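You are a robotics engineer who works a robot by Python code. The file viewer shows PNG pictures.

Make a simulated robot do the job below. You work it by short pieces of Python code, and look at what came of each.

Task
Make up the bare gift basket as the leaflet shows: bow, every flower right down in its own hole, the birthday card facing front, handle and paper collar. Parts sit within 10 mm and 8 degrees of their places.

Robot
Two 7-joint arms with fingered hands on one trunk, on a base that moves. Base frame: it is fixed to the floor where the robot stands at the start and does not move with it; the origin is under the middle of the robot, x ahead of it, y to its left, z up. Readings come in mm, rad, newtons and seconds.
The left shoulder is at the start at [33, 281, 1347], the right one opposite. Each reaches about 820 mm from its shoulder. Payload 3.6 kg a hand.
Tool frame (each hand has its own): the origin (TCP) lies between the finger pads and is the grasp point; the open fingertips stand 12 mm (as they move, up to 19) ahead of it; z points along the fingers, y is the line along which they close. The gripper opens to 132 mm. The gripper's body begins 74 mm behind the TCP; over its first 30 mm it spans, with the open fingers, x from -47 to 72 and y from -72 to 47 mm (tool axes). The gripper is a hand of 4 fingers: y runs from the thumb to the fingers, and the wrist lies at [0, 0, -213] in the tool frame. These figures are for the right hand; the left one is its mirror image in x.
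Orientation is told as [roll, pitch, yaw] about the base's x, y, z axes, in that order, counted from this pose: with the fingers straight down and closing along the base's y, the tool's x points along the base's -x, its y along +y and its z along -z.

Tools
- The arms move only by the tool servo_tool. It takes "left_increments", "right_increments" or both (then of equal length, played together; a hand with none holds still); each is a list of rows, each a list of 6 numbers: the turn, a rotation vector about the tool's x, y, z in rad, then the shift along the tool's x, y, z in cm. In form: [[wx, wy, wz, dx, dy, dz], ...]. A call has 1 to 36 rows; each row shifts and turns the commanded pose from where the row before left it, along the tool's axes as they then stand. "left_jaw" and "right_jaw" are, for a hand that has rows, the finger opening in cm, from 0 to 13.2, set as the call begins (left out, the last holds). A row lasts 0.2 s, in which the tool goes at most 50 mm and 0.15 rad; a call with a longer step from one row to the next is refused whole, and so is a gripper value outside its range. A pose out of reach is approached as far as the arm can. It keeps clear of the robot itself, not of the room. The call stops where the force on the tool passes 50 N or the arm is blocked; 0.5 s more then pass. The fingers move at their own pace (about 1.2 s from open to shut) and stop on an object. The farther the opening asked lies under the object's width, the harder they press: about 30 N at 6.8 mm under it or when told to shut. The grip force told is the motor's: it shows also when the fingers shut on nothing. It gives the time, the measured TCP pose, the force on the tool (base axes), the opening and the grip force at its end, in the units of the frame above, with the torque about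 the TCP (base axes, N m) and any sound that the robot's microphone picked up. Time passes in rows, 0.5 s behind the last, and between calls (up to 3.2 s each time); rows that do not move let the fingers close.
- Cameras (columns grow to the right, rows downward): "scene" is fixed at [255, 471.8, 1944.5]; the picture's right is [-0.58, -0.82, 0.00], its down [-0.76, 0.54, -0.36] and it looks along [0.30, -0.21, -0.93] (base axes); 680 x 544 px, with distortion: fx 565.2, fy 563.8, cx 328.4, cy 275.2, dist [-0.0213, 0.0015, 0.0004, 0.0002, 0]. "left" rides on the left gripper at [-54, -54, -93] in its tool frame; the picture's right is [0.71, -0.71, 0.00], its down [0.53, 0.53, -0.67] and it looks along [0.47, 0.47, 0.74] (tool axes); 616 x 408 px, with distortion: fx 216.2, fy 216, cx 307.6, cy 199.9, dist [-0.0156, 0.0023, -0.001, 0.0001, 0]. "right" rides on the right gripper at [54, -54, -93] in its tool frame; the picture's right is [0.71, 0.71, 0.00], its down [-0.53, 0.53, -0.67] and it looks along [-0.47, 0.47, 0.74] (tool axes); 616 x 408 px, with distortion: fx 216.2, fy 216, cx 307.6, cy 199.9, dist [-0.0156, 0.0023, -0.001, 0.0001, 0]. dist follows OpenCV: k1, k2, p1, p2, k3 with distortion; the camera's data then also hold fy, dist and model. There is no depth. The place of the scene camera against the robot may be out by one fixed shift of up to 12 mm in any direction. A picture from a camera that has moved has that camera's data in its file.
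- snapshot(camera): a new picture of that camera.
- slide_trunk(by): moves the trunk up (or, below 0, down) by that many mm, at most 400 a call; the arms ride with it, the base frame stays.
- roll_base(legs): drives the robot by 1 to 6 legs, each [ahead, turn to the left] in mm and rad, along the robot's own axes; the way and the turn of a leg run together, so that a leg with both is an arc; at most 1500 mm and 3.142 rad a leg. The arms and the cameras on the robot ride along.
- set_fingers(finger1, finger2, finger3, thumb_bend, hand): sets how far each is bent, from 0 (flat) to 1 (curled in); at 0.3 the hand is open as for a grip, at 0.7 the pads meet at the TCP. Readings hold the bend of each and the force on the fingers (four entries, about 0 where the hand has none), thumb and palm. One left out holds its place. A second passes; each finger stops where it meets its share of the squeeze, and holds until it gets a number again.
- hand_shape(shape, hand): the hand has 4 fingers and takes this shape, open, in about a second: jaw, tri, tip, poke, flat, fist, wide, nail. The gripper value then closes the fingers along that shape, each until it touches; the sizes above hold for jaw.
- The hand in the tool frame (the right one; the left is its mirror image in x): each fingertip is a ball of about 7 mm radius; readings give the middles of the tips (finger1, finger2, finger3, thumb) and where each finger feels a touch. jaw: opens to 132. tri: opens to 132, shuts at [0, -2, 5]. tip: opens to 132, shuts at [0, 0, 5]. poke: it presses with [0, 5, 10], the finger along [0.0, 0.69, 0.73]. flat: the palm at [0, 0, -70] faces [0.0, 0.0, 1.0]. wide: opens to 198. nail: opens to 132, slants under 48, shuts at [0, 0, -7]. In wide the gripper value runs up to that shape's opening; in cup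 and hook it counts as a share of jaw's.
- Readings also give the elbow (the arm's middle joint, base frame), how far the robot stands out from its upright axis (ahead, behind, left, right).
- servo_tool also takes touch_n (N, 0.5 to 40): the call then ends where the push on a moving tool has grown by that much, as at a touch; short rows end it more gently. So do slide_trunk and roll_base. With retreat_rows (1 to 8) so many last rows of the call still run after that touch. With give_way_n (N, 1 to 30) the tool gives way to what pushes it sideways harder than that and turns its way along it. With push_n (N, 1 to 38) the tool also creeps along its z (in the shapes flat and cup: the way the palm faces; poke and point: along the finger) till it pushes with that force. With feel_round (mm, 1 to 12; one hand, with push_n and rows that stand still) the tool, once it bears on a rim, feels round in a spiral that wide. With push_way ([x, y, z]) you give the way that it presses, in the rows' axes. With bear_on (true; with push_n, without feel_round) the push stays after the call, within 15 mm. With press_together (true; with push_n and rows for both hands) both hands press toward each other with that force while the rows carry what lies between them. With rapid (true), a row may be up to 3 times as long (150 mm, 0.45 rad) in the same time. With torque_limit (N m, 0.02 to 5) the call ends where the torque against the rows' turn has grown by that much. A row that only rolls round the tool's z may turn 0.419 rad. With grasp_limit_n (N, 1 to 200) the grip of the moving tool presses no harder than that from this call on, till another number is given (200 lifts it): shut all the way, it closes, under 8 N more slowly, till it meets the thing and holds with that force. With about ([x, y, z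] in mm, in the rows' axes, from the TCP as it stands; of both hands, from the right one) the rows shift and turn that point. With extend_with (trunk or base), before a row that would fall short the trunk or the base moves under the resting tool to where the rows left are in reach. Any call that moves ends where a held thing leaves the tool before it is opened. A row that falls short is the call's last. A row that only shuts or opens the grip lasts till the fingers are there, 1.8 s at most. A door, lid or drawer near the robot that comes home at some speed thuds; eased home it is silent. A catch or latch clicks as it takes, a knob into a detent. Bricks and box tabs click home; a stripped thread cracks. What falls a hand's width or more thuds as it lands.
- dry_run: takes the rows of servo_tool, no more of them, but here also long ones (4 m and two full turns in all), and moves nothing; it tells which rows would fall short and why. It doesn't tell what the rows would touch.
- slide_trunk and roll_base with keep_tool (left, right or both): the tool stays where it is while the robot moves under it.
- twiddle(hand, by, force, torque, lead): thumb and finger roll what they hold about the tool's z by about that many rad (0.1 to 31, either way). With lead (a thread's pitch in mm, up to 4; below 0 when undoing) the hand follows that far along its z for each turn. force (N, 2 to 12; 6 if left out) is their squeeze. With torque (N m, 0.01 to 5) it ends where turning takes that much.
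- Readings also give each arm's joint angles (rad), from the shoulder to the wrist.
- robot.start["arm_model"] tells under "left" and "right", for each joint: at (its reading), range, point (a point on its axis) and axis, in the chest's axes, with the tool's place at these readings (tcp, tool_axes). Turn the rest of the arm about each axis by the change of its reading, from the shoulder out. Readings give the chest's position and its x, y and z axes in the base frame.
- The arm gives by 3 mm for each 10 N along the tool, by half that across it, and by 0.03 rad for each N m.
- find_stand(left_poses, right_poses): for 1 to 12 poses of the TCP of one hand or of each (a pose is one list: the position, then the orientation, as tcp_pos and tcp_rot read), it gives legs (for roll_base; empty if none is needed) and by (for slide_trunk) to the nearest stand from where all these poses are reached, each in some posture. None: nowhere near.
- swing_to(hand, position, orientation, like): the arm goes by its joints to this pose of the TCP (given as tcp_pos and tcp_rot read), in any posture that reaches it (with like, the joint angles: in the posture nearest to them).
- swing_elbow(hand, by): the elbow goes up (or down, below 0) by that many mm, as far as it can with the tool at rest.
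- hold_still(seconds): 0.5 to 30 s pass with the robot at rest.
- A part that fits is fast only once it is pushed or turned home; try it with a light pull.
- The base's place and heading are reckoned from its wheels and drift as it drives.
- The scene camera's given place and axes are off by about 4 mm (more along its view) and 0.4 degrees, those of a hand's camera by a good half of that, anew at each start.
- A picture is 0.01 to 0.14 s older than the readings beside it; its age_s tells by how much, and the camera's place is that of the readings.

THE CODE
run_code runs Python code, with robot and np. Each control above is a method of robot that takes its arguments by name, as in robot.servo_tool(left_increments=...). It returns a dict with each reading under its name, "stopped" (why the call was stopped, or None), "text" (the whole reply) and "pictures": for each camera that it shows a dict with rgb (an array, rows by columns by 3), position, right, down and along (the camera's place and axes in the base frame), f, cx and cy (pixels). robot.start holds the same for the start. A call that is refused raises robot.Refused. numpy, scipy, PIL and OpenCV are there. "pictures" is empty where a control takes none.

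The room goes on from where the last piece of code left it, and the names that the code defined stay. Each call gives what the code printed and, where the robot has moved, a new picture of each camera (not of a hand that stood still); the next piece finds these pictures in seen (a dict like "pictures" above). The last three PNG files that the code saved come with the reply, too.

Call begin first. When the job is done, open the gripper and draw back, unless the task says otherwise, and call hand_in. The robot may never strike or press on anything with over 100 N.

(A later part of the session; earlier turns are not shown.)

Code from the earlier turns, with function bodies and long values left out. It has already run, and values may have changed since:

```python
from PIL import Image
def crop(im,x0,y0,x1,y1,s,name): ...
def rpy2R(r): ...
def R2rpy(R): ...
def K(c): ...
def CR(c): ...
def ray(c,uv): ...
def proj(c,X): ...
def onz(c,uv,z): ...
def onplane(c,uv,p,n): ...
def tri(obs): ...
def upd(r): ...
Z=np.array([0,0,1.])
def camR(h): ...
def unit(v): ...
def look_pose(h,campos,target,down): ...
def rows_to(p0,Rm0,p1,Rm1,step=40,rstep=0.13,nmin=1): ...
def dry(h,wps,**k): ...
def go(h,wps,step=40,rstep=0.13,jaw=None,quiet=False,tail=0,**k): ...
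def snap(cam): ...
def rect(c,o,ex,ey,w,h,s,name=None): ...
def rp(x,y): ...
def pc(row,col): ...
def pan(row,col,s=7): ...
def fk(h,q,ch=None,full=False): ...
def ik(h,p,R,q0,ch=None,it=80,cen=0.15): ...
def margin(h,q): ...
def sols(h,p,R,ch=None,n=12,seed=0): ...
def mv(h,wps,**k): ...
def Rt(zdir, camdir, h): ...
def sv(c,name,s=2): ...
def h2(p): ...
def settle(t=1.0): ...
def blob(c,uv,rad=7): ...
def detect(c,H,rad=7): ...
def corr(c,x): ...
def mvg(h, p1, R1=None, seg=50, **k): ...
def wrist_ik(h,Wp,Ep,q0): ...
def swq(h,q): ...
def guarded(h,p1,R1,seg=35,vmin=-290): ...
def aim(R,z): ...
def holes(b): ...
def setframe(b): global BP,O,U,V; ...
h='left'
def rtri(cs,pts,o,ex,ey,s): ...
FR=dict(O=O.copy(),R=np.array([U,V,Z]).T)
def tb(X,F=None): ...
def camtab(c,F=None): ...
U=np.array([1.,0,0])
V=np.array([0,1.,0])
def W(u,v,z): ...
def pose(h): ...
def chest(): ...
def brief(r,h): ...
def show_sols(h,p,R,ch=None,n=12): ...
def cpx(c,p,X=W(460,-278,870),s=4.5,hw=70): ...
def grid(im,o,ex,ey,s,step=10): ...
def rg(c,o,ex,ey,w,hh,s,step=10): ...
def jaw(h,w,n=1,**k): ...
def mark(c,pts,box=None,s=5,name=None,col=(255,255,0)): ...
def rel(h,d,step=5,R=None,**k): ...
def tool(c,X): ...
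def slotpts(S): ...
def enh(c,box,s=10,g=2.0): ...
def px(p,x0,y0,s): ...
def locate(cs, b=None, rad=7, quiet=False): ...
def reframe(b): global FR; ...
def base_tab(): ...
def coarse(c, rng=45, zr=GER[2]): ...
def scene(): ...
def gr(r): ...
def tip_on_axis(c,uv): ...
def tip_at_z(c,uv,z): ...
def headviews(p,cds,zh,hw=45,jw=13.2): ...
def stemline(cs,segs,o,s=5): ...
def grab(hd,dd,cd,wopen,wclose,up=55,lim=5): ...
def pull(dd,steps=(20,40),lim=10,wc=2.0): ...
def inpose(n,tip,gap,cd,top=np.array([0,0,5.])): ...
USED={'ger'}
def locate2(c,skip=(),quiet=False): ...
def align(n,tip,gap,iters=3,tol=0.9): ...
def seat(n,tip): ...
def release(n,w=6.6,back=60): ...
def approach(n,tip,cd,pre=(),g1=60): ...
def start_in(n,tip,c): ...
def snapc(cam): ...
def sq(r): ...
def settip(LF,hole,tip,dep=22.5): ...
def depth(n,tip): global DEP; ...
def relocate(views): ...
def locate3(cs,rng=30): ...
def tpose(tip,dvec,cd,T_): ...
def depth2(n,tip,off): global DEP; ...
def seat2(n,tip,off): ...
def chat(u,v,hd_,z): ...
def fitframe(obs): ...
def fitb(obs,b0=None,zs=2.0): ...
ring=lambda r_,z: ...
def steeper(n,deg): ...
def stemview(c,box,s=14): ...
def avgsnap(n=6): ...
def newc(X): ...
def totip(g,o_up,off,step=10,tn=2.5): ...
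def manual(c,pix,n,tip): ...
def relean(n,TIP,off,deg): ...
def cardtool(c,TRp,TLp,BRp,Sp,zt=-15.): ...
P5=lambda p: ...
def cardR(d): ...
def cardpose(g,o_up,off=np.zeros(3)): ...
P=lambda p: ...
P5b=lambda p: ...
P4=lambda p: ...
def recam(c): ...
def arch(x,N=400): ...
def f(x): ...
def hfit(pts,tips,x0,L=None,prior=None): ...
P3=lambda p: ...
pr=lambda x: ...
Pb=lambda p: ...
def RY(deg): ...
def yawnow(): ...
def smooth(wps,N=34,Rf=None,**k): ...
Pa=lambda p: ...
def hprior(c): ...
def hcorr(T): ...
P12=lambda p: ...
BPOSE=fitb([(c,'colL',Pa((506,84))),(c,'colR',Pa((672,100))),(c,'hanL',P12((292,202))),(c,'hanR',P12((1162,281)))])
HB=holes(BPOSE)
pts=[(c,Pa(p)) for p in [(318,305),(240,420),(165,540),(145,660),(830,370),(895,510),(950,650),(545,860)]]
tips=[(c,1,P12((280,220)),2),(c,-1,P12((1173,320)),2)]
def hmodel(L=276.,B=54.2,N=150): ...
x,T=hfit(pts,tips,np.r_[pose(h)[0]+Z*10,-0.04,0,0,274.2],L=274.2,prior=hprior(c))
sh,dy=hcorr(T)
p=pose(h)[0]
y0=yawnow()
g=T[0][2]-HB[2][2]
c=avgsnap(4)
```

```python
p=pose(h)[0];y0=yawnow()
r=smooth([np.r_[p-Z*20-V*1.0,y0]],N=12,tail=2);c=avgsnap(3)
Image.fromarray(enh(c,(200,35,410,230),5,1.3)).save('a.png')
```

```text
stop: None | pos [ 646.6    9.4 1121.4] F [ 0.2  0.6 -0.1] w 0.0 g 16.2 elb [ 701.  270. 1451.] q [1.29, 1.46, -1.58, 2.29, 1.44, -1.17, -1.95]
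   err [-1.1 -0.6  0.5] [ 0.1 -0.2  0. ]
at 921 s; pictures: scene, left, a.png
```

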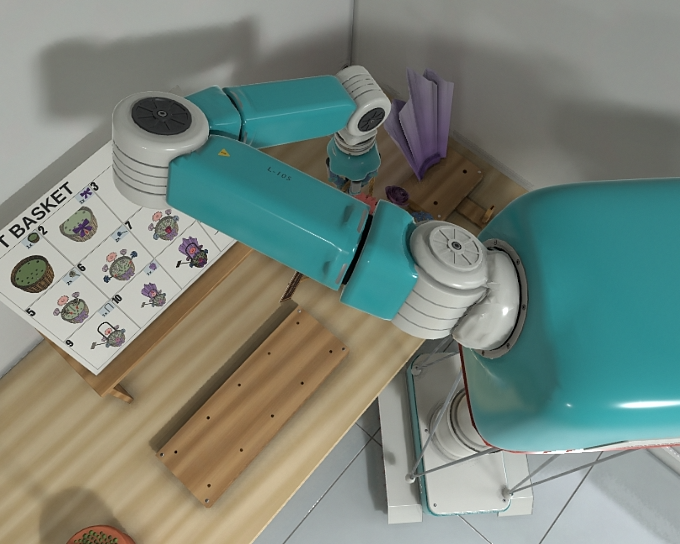

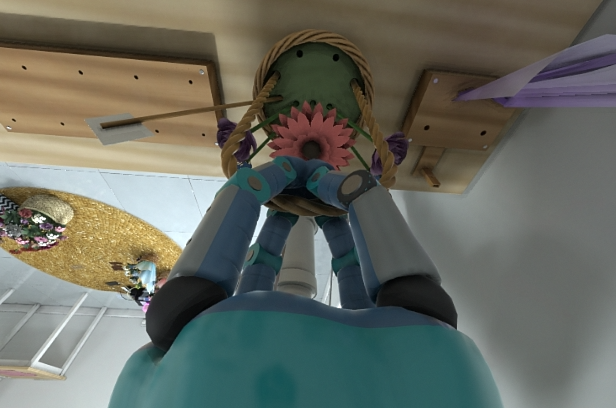

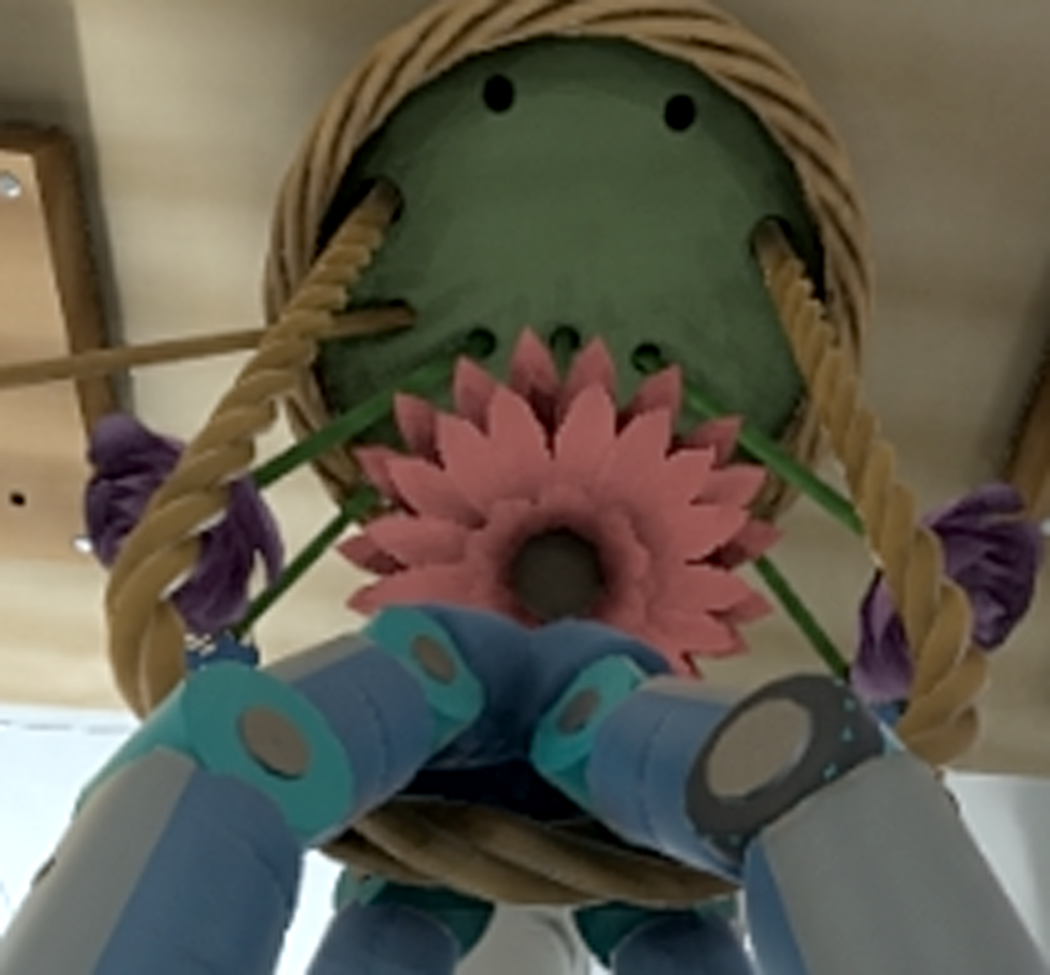

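```python
r=smooth([np.r_[648,2,1110,y0],np.r_[648.5,-1,1094,y0-3]],N=14,tail=3);gr(r);c=avgsnap(3)
Image.fromarray(enh(c,(200,35,410,240),5,1.3)).save('a.png')
```

```text
stop: None | pos [ 648.7   -1.1 1093.6] F [-0.5  0.1 -0.2] w 0.0 g 16.1 elb [ 707.  256. 1432.] q [1.24, 1.4, -1.6, 2.23, 1.39, -1.13, -1.99]
   err [ 0.2 -0.1 -0.4] [-0.1  0.4  0. ]
 w 0.0 tips [[-5.0, 0.0, 6.4], [0.5, 5.0, 6.1], [5.0, 0.3, 5.0], [0.1, -4.8, 5.6]] 
 F [0.1, 0.0, 0.1, 0.0, 0.0, 0.0] touch None
at 925 s; pictures: scene, left, a.png
```

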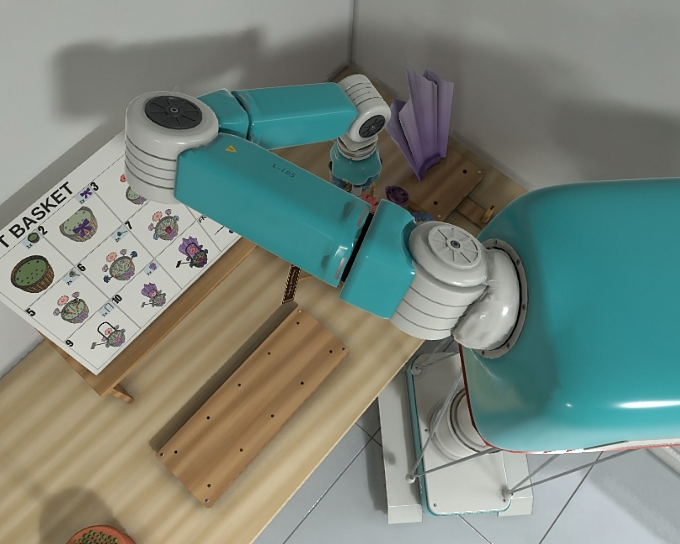

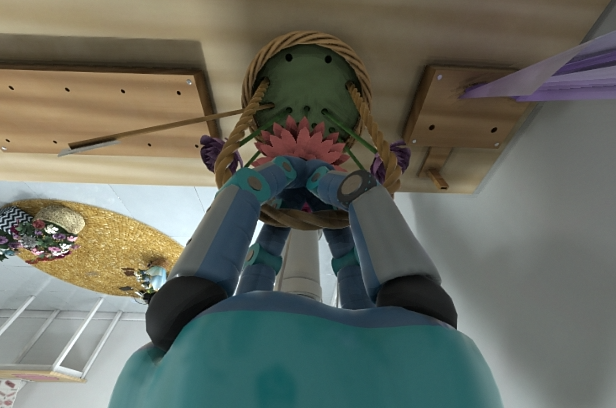

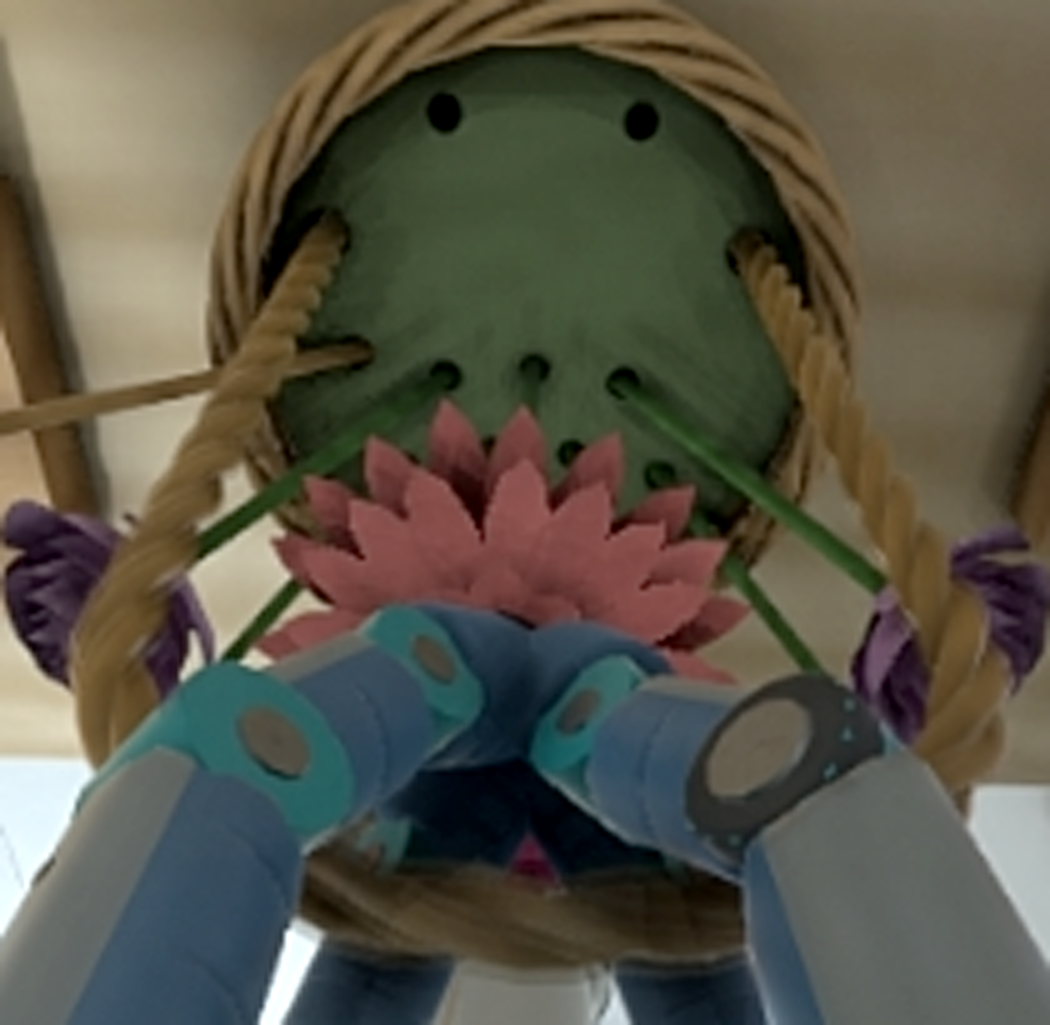

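```python
r=smooth([np.r_[637,-1,1094,y0-4]],N=8,tail=2)
r=jaw(h,6.0,6);brief(r,h);ca=snapc(h)
r=rel(h,Z*60,step=6,touch_n=3,tail=2);settle(1.5);c=avgsnap(3)
Image.fromarray(enh(ca,(190,35,420,260),4,1.3)).save('a.png');Image.fromarray(enh(c,(200,35,410,230),5,1.3)).save('b.png')
```

```text
stop: None | pos [ 637.1   -1.  1094.1] F [0.2 0.3 0.6] w 0.0 g 16.0 elb [ 709.  251. 1432.] q [1.24, 1.38, -1.6, 2.26, 1.37, -1.15, -1.95]
   err [ 0.1 -0.   0.1] [0.  0.2 0.1]
stop: None | pos [ 637.1   -1.  1094.1] F [-0.2  0.5 -0.5] w 60.2 g 0.1 elb [ 709.  251. 1432.] q [1.24, 1.38, -1.6, 2.26, 1.37, -1.15, -1.95]
stop: None | pos [ 638.3   -1.1 1155.4] F [-0.4  0.9  2. ] w 60.2 g 0.0 elb [ 699.  267. 1466.] q [1.35, 1.46, -1.52, 2.32, 1.53, -1.25, -2.0]
   err [ 1.2 -0.1  1.3] [-0.   0.  -0.4]
at 935 s; pictures: scene, left, a.png, b.png
```

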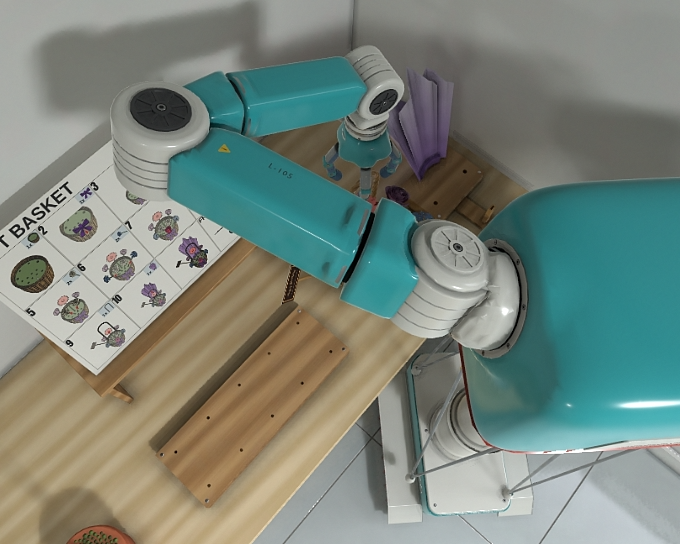

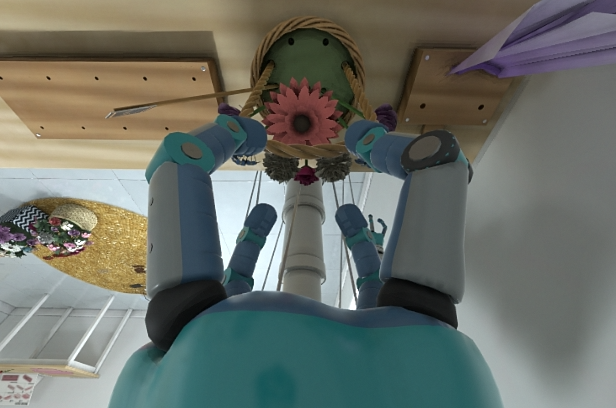

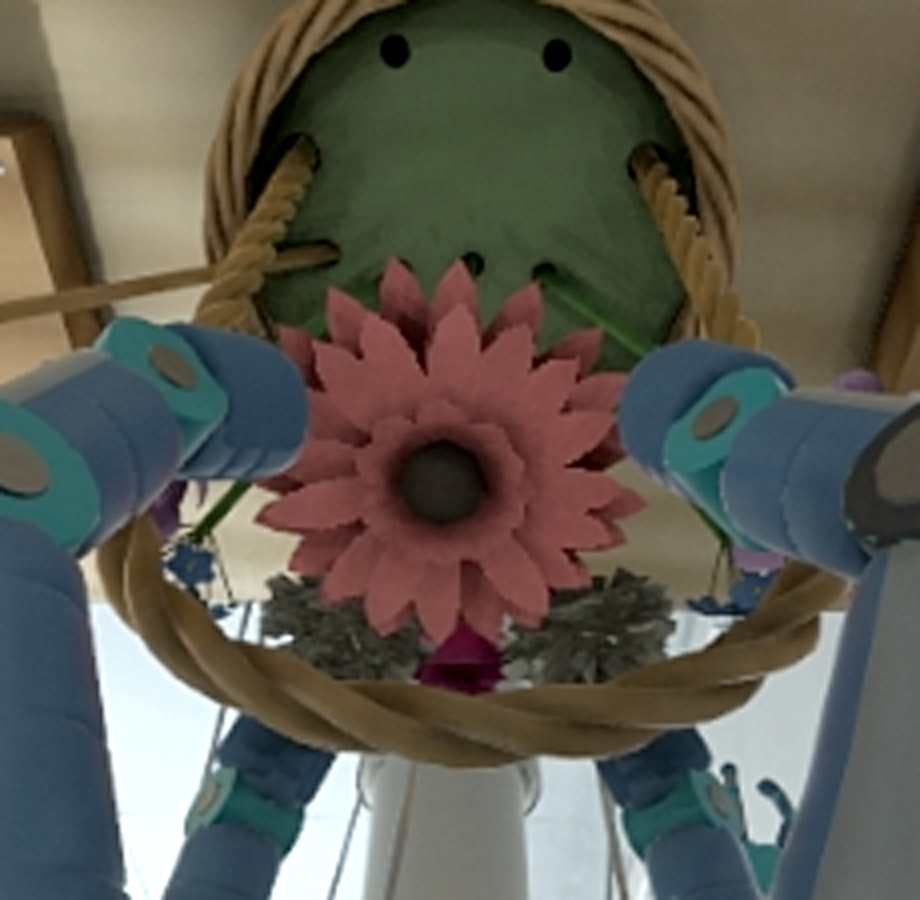

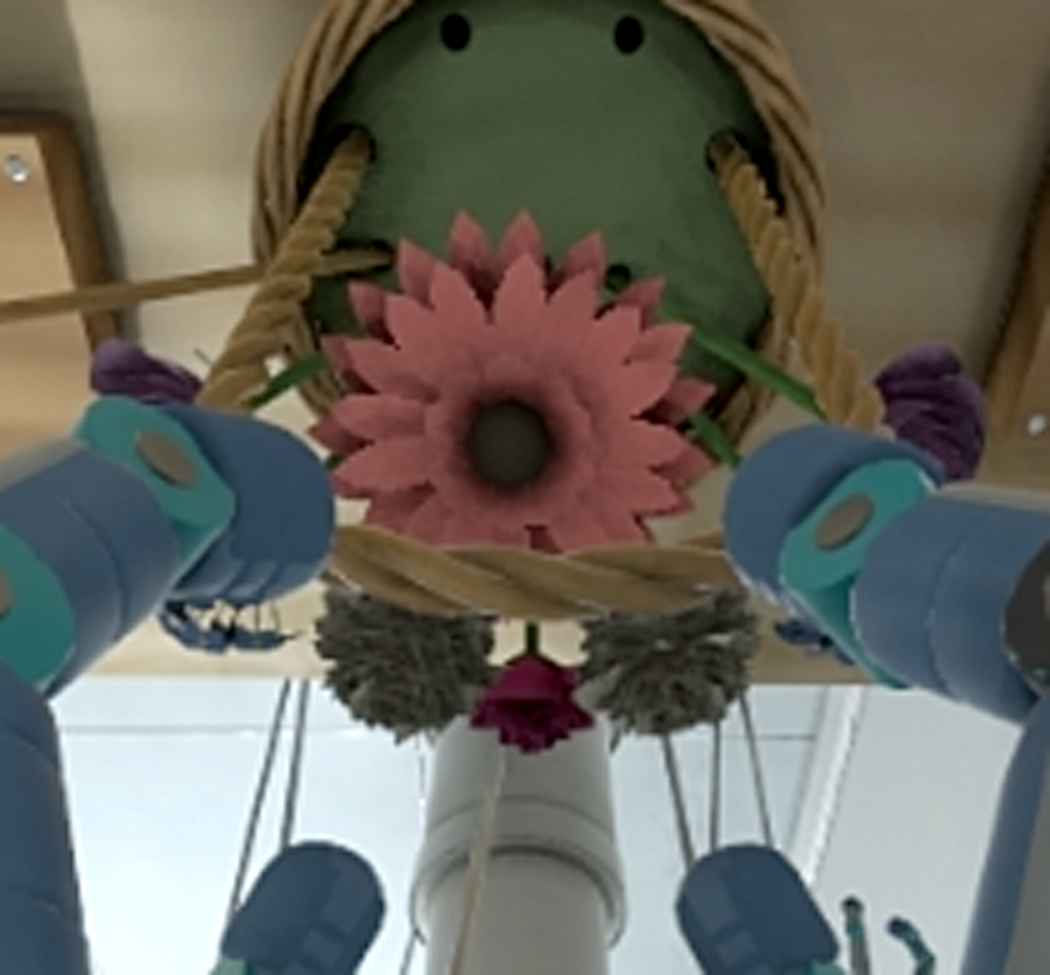

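```python
print(tri([(ca,px((465,724),190,35,4)),(c,px((535,582),200,35,5))]));USED|={'hanL','hanR'}
cH=c
r=mv(h,[(W(640,-60,1165),RY(0)),(W(600,-250,1165),RY(30))],step=30,jaw=13.2,quiet=True)
r=mv(h,[(W(600,-268,1150),Rt(-Z,V,h)),(W(600,-268,1140),Rt(-Z,-U,h))],step=30,tail=1);settle(0.7);u1=avgsnap(3)
r=mv(h,[(W(690,-215,1150),Rt(-Z,V,h))],step=30,tail=1);settle(0.7);u2=avgsnap(3)
sv(u1,'a.png');sv(u2,'b.png')
```

```text
(array([ 641.1,   -0.9, 1117. ]), array([0.3, 0.3]))
stop: None | pos [ 599.9 -266.7 1142. ] F [-0.3  0.3 -0.1] w 131.4 g 0.0 elb [ 668.    1. 1438.] q [1.59, 0.61, -1.6, 1.47, 1.7, -1.28, 1.14]
   err [-0.1  1.3  2. ] [ 0.2 -0.3  0.3]
stop: None | pos [ 689.7 -215.2 1148.3] F [-0.3 -0.7 -0.6] w 131.4 g 0.0 elb [ 701.   67. 1432.] q [1.5, 0.82, -1.53, 1.47, 1.68, -1.32, -0.65]
   err [-0.3 -0.2 -1.7] [-0.1  0.  -0.1]
at 947 s; pictures: scene, left, a.png, b.png
```

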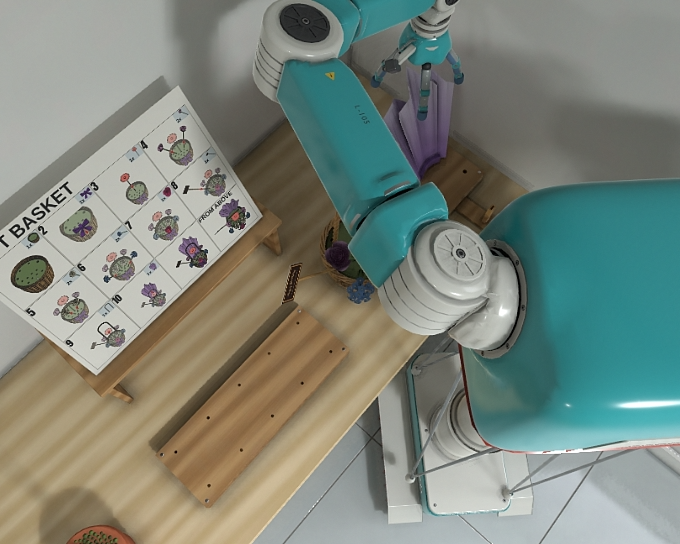

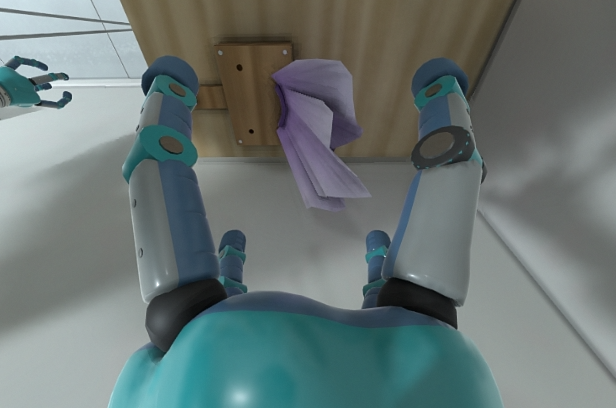

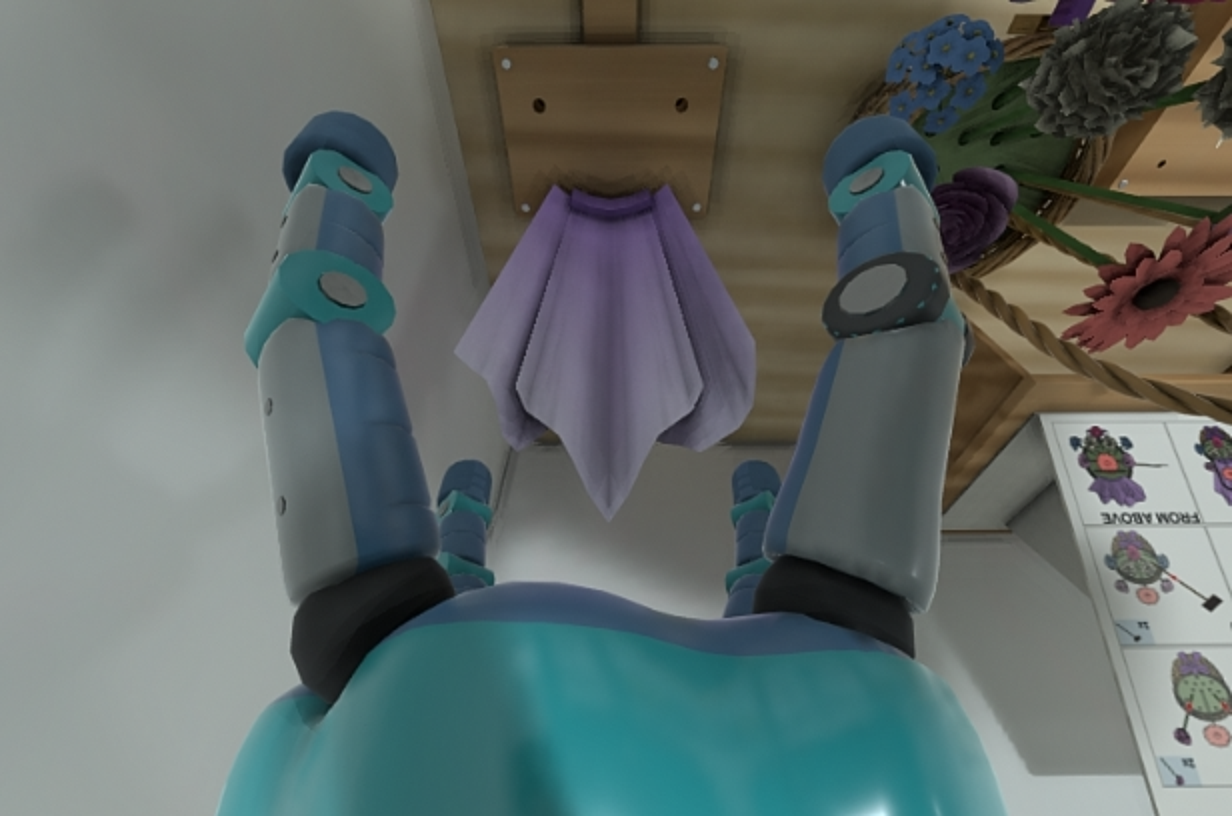

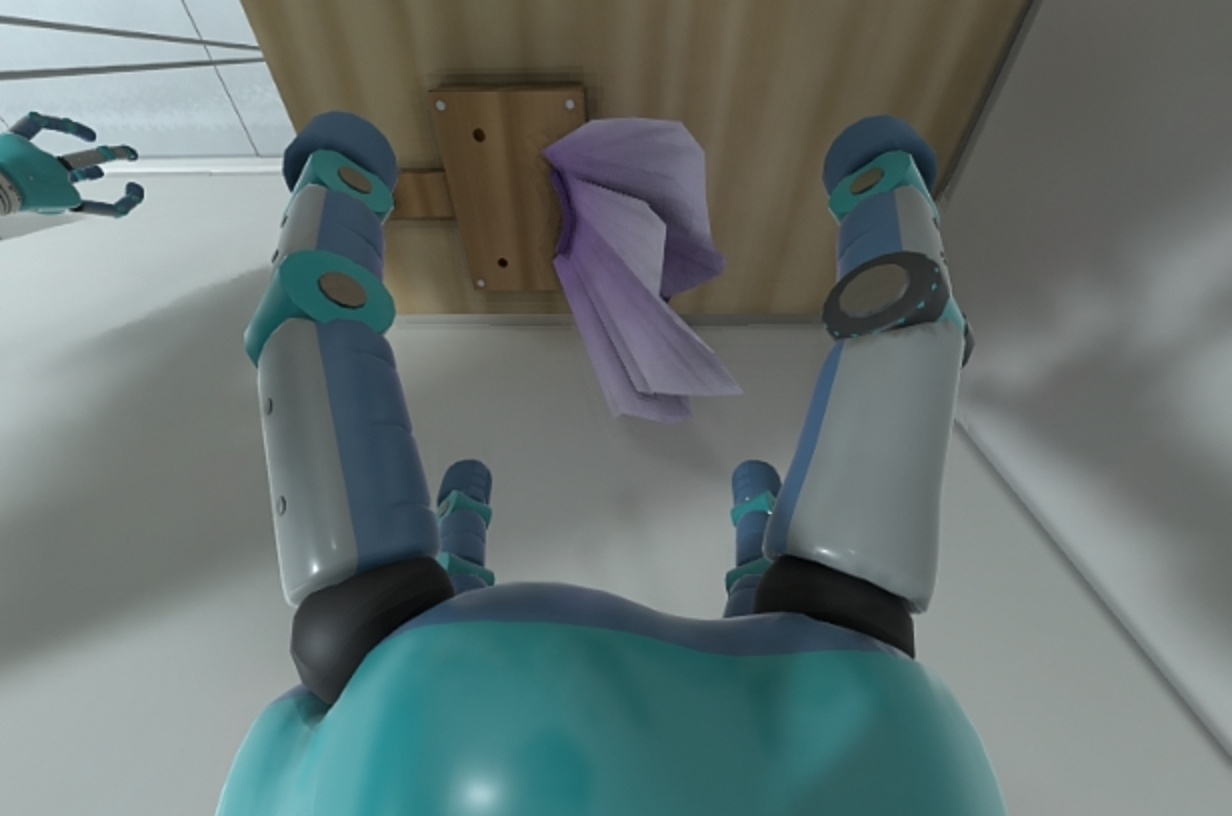

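```python
F1=dict(peak=(609,520),inL1=(703,385),inL2=(697,412),notchL=(655,440),inR=(520,400),outR=(455,351),tipR=(515,450),outL1=(756,345),outL2=(754,405),tipL=(704,451),bR=(557,185),bL=(666,184),hL=(682,105),hR=(539,106))
F2=dict(peak=(742,393),inL1=(645,200),inL2=(665,225),notchL=(662,295),inR=(645,392),outR=(617,414),tipR=(690,415),outL1=(640,120),outL2=(690,130),tipL=(723,267),bR=(555,260),bL=(544,152),hL=(478,135),hR=(502,263))
CP={}
for k in F1: CP[k],res=tri([(u1,h2(F1[k])),(u2,h2(F2[k]))]);print(k,CP[k],res)
zd=unit(W(0.15,-0.2,-1))
w=[(W(750,-200,1150),Rt(zd,U+V*0.7,h))];t=dry(h,w)['text'];print(t)
if 'every row' in t:
    r=mv(h,w,step=25,tail=1);settle(0.7);u3=avgsnap(3);sv(u3,'a.png')
```

```text
peak [ 749.9 -270.  1089.3] [0.1 0.1]
inL1 [ 706.  -208.2 1014.9] [0.4 0.4]
inL2 [ 714.7 -213.8 1032.1] [0.1 0.1]
notchL [ 714.5 -240.7 1054.7] [2.1 2.1]
inR [ 711.2 -327.7 1023.6] [1.1 1.1]
outR [ 692.4 -373.5  996.3] [0.5 0.5]
tipR [ 739.5 -332.1 1041.5] [1.4 1.4]
outL1 [ 699.3 -173.5  985.8] [6.3 6.3]
outL2 [ 722.3 -174.7 1019.4] [2.8 2.8]
tipL [ 733.4 -216.1 1056.9] [8.4 8.4]
bR [ 632.5 -316.   841.5] [0.1 0.1]
bL [ 631.8 -223.8  839.8] [0. 0.]
hL [ 576.9 -214.1  827.9] [0.7 0.7]
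hR [ 577.6 -326.   828.1] [0.9 0.9]
every row is in reach
left fingertips at the last pose, as now bent (base frame): [[772.0, 22.0, 1134.0], [700.0, -52.0, 1133.0], [772.0, -122.0, 1158.0], [843.0, -48.0, 1159.0]]
stop: None | pos [ 751.9 -200.7 1149.6] F [ 0.3 -0.4  0.2] w 131.4 g 0.1 elb [ 713.  121. 1436.] q [1.45, 1.0, -1.54, 1.6, 1.48, -1.12, -1.6]
   err [ 1.9 -0.7 -0.4] [-0.  -0.1  0.1]
at 950 s; pictures: scene, left, a.png
```

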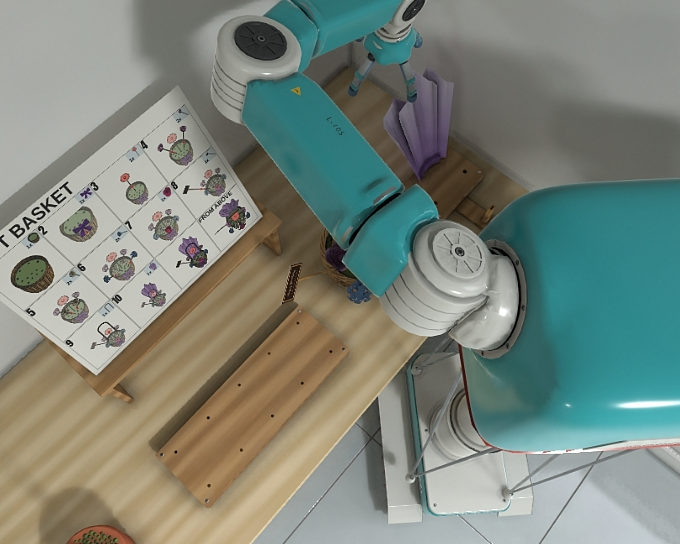

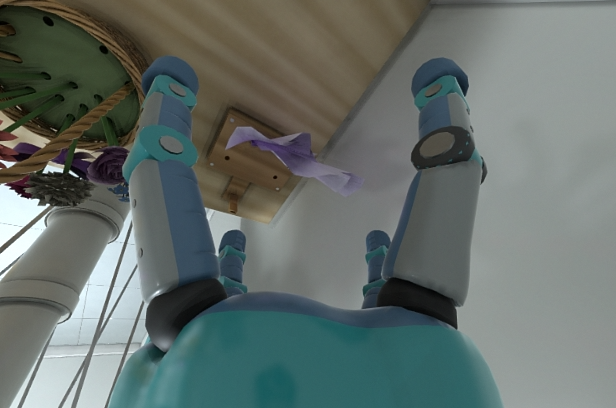

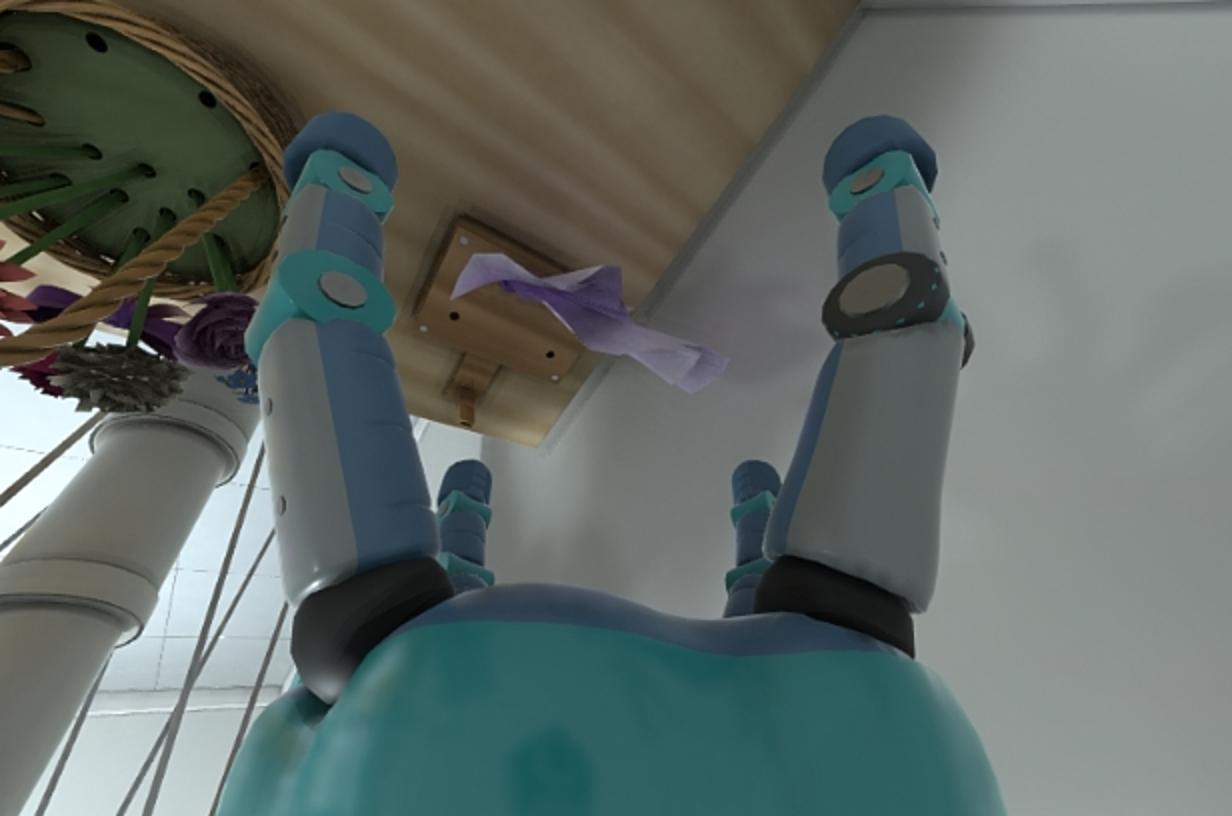

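```python
def colR(side,lean=20.):
    s_=W(np.sin(np.radians(lean)),0,np.cos(np.radians(lean)));ax=s_*np.cos(np.radians(side))+V*np.sin(np.radians(side))
    return Rt(-ax,-U*s_[2]+Z*s_[0],h),ax
g0=W(722,-270,1022)
for side in (15,20,25,30):
    R,ax=colR(side)
    w=[(W(740,-200,1160),Rt(zd,V,h)),(g0+ax*120,R),(g0+ax*5,R),(g0+ax*5+Z*100,R),(g0+ax*5+W(70,200,100),R),(g0+ax*5+W(37,268,100),R),(g0+ax*5+W(37,268,38),R)]
    print(side,dry(h,w)['text'].split('\n')[0][:200]);show_sols(h,g0+ax*5,R,n=4)
```

```text
15 every row is in reach
   [1.11, 0.51, -1.1, 0.74, 1.73, -1.25, 0.31] m 0.70 elb [ 661.   33. 1294.]
   [1.33, -0.15, 1.78, 0.74, -0.98, -1.53, -0.41] m 0.25 elb [ 549.  -83. 1302.]
20 every row is in reach
   [1.05, 0.58, -1.08, 0.86, 1.73, -1.16, 0.35] m 0.83 elb [ 670.   57. 1287.]
   [1.34, -0.19, 1.83, 0.87, -0.93, -1.53, -0.5] m 0.21 elb [ 537.  -89. 1300.]
25 every row is in reach
   [1.0, 0.63, -1.06, 0.96, 1.74, -1.07, 0.36] m 0.93 elb [ 676.   78. 1280.]
   [0.9, 0.55, -0.75, 0.96, -1.67, 1.22, -2.78] m 0.23 elb [ 660.   77. 1249.]
   [1.34, -0.22, 1.87, 0.97, -0.86, -1.52, -0.58] m 0.18 elb [ 528.  -92. 1298.]
30 every row is in reach
   [0.95, 0.67, -1.03, 1.04, 1.75, -0.98, 0.36] m 1.01 elb [ 679.   98. 1272.]
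   [0.83, 0.57, -0.71, 1.04, -1.67, 1.15, -2.78] m 0.23 elb [ 658.   96. 1236.]
   [1.34, -0.24, 1.9, 1.05, -0.78, -1.53, -0.65] m 0.16 elb [ 522.  -94. 1296.]
at 950 s; pictures: scene
```

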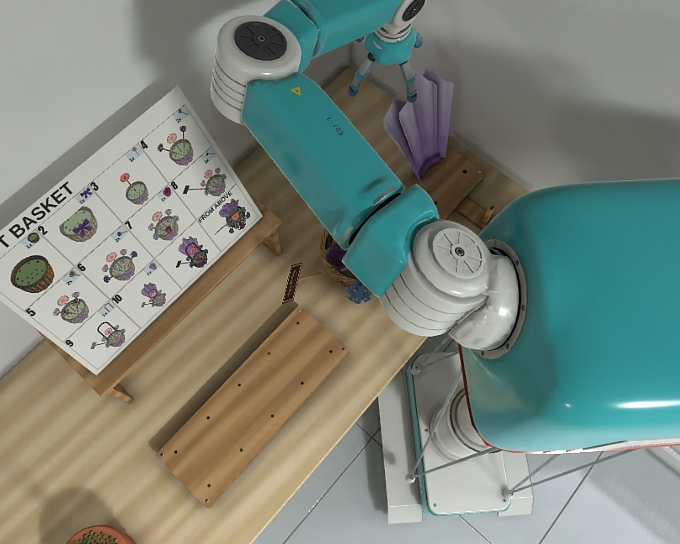

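```python
RC,ax=colR(12);g0=W(725,-270,1030)
r=mv(h,[(W(740,-200,1160),Rt(zd,V,h)),(g0+ax*115,RC)],step=25,jaw=11.0,tail=1);settle(0.5);ca=avgsnap(2)
r=mv(h,[(g0+ax*5,RC)],step=5,touch_n=2.2,tail=1);c=avgsnap(3)
sv(ca,'a.png');sv(c,'b.png')
```

```text
stop: None | pos [ 761.8 -247.2 1136.4] F [-0.2 -1.2  0.9] w 108.1 g 0.1 elb [ 688.   45. 1383.] q [1.37, 0.7, -1.42, 0.82, 2.08, -1.35, 0.31]
   err [-1.7 -1.1  0.7] [0.  0.2 0. ]
stop: None | pos [ 726.9 -267.5 1034. ] F [0.1 0.3 0.1] w 108.1 g 0.1 elb [ 664.   16. 1322.] q [1.23, 0.52, -1.4, 0.68, 2.0, -1.21, 0.27]
   err [ 0.2  1.5 -0.6] [-0.1 -0.  -0. ]
at 960 s; pictures: scene, left, a.png, b.png
```

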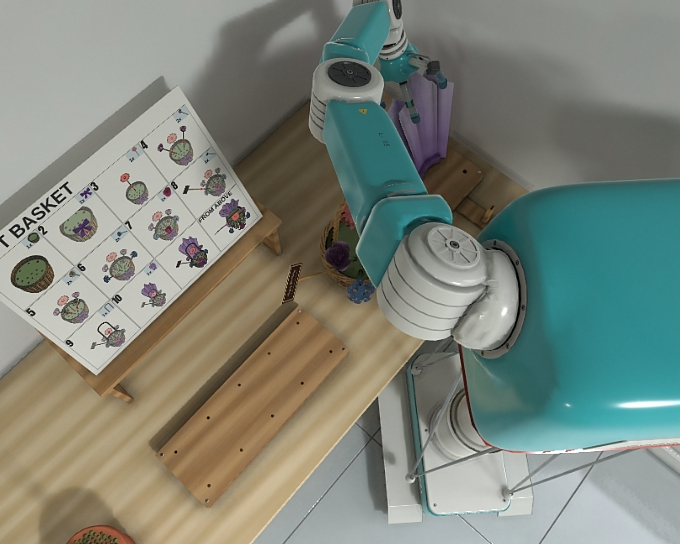

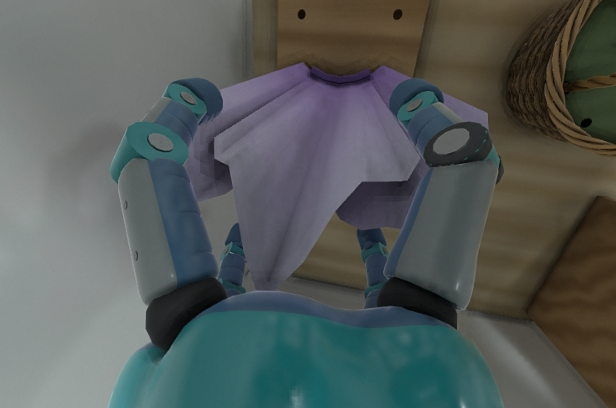

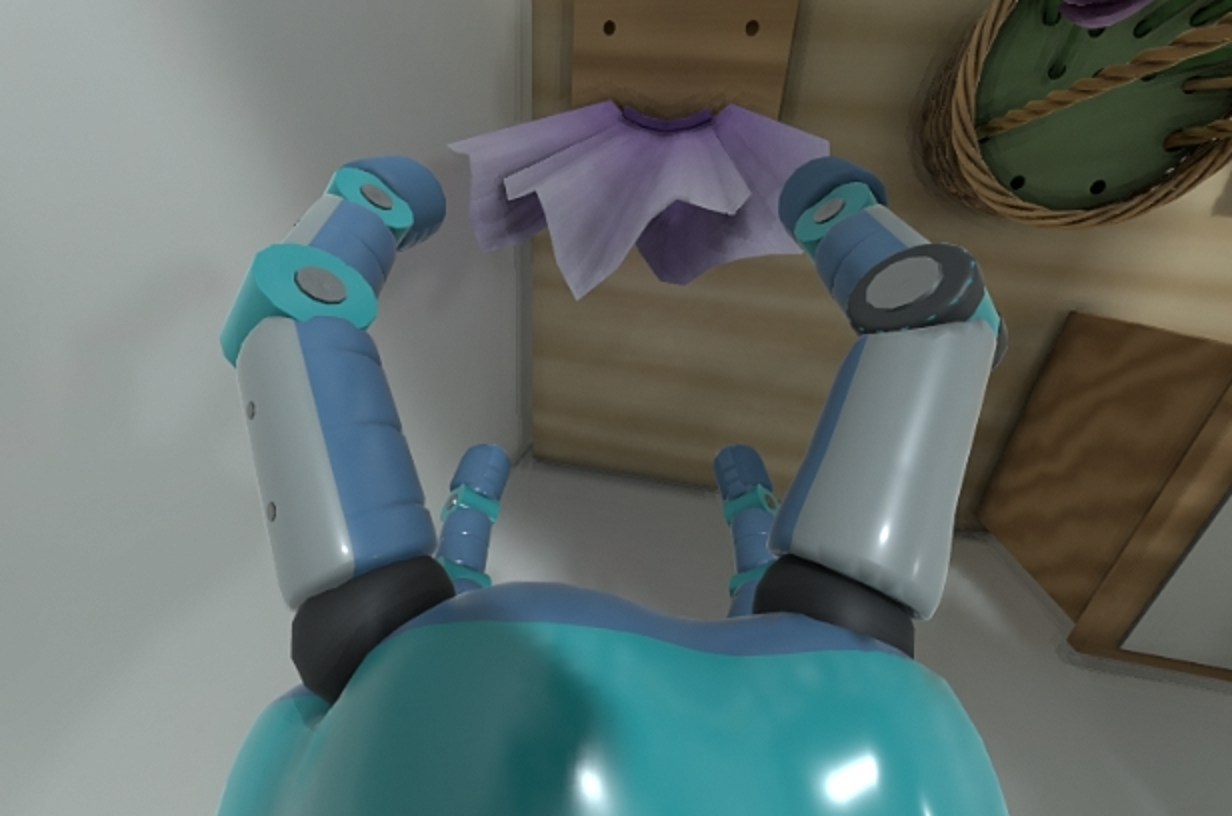

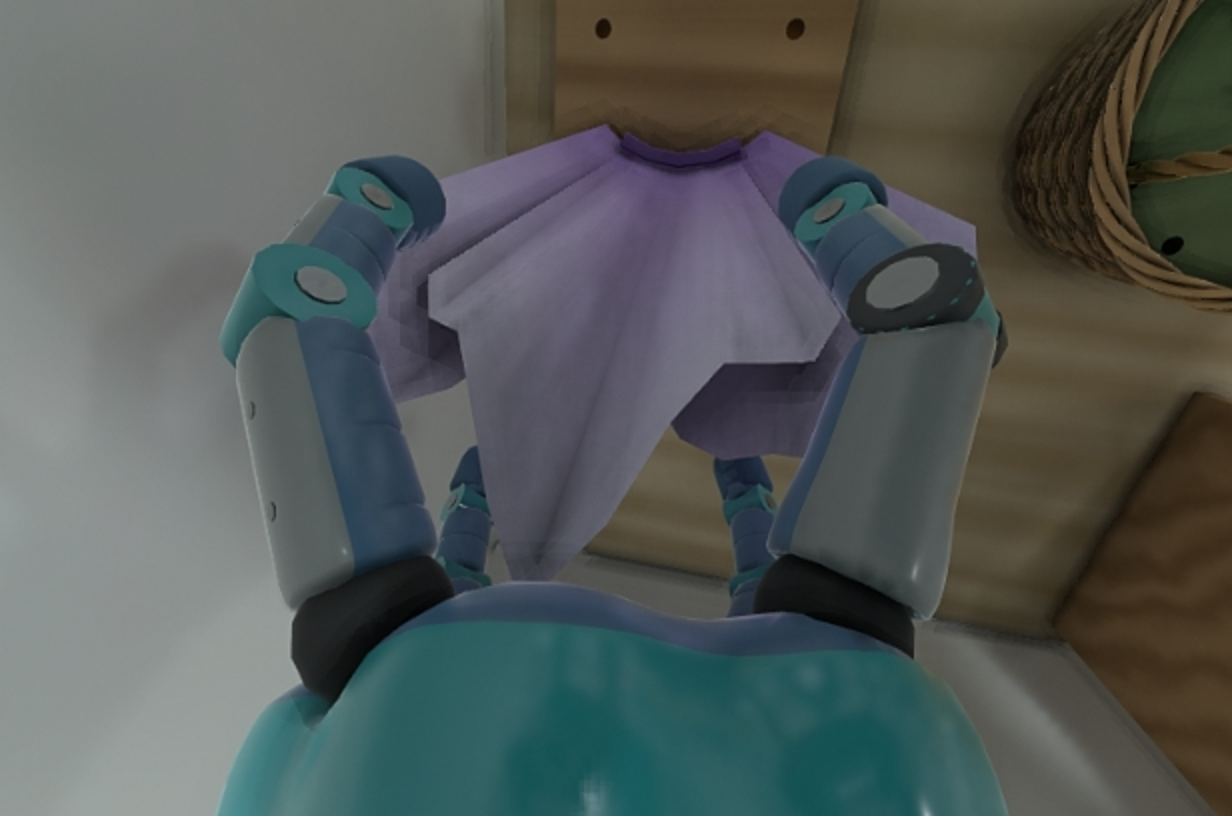

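```python
cs=[c]
for w_ in (7.0,5.0,3.5,2.0,0.0):
    r=jaw(h,w_,4 if w_ else 8,grasp_limit_n=3);print(w_,'F',np.array(r['left_wrist_force'])@FR['R']);gr(r);cs.append(snapc(h))
    if max(r['left_finger forces'])>2.0 or np.linalg.norm(r['left_wrist_force'])>3: break
ims=[enh(k,(200,40,440,300),2,1.3) for k in cs];ims+= [ims[0]*0]*(6-len(ims))
Image.fromarray(np.vstack([np.hstack(ims[:3]),np.hstack(ims[3:])])).save('a.png')
```

```text
7.0 F [0.7 0.3 0.6]
 w 70.3 tips [[-42.9, 0.5, 5.1], [-0.9, 41.4, 5.0], [40.8, 0.3, 4.9], [0.7, -42.2, 5.5]] 
 F [0.0, 0.1, 0.0, 0.0, 0.1, 0.0] touch None
5.0 F [-0.5  0.3  0.5]
 w 54.9 tips [[-29.5, -0.1, 5.0], [0.0, 29.7, 5.1], [37.7, -0.4, 5.0], [-0.2, -35.1, 4.3]] 
 F [0.1, 0.0, 3.2, 0.0, 3.4, 0.0] touch [None, None, [33.1, -1.7, 4.6], [3.7, -32.4, 3.4]]
at 964 s; pictures: scene, left, a.png
```

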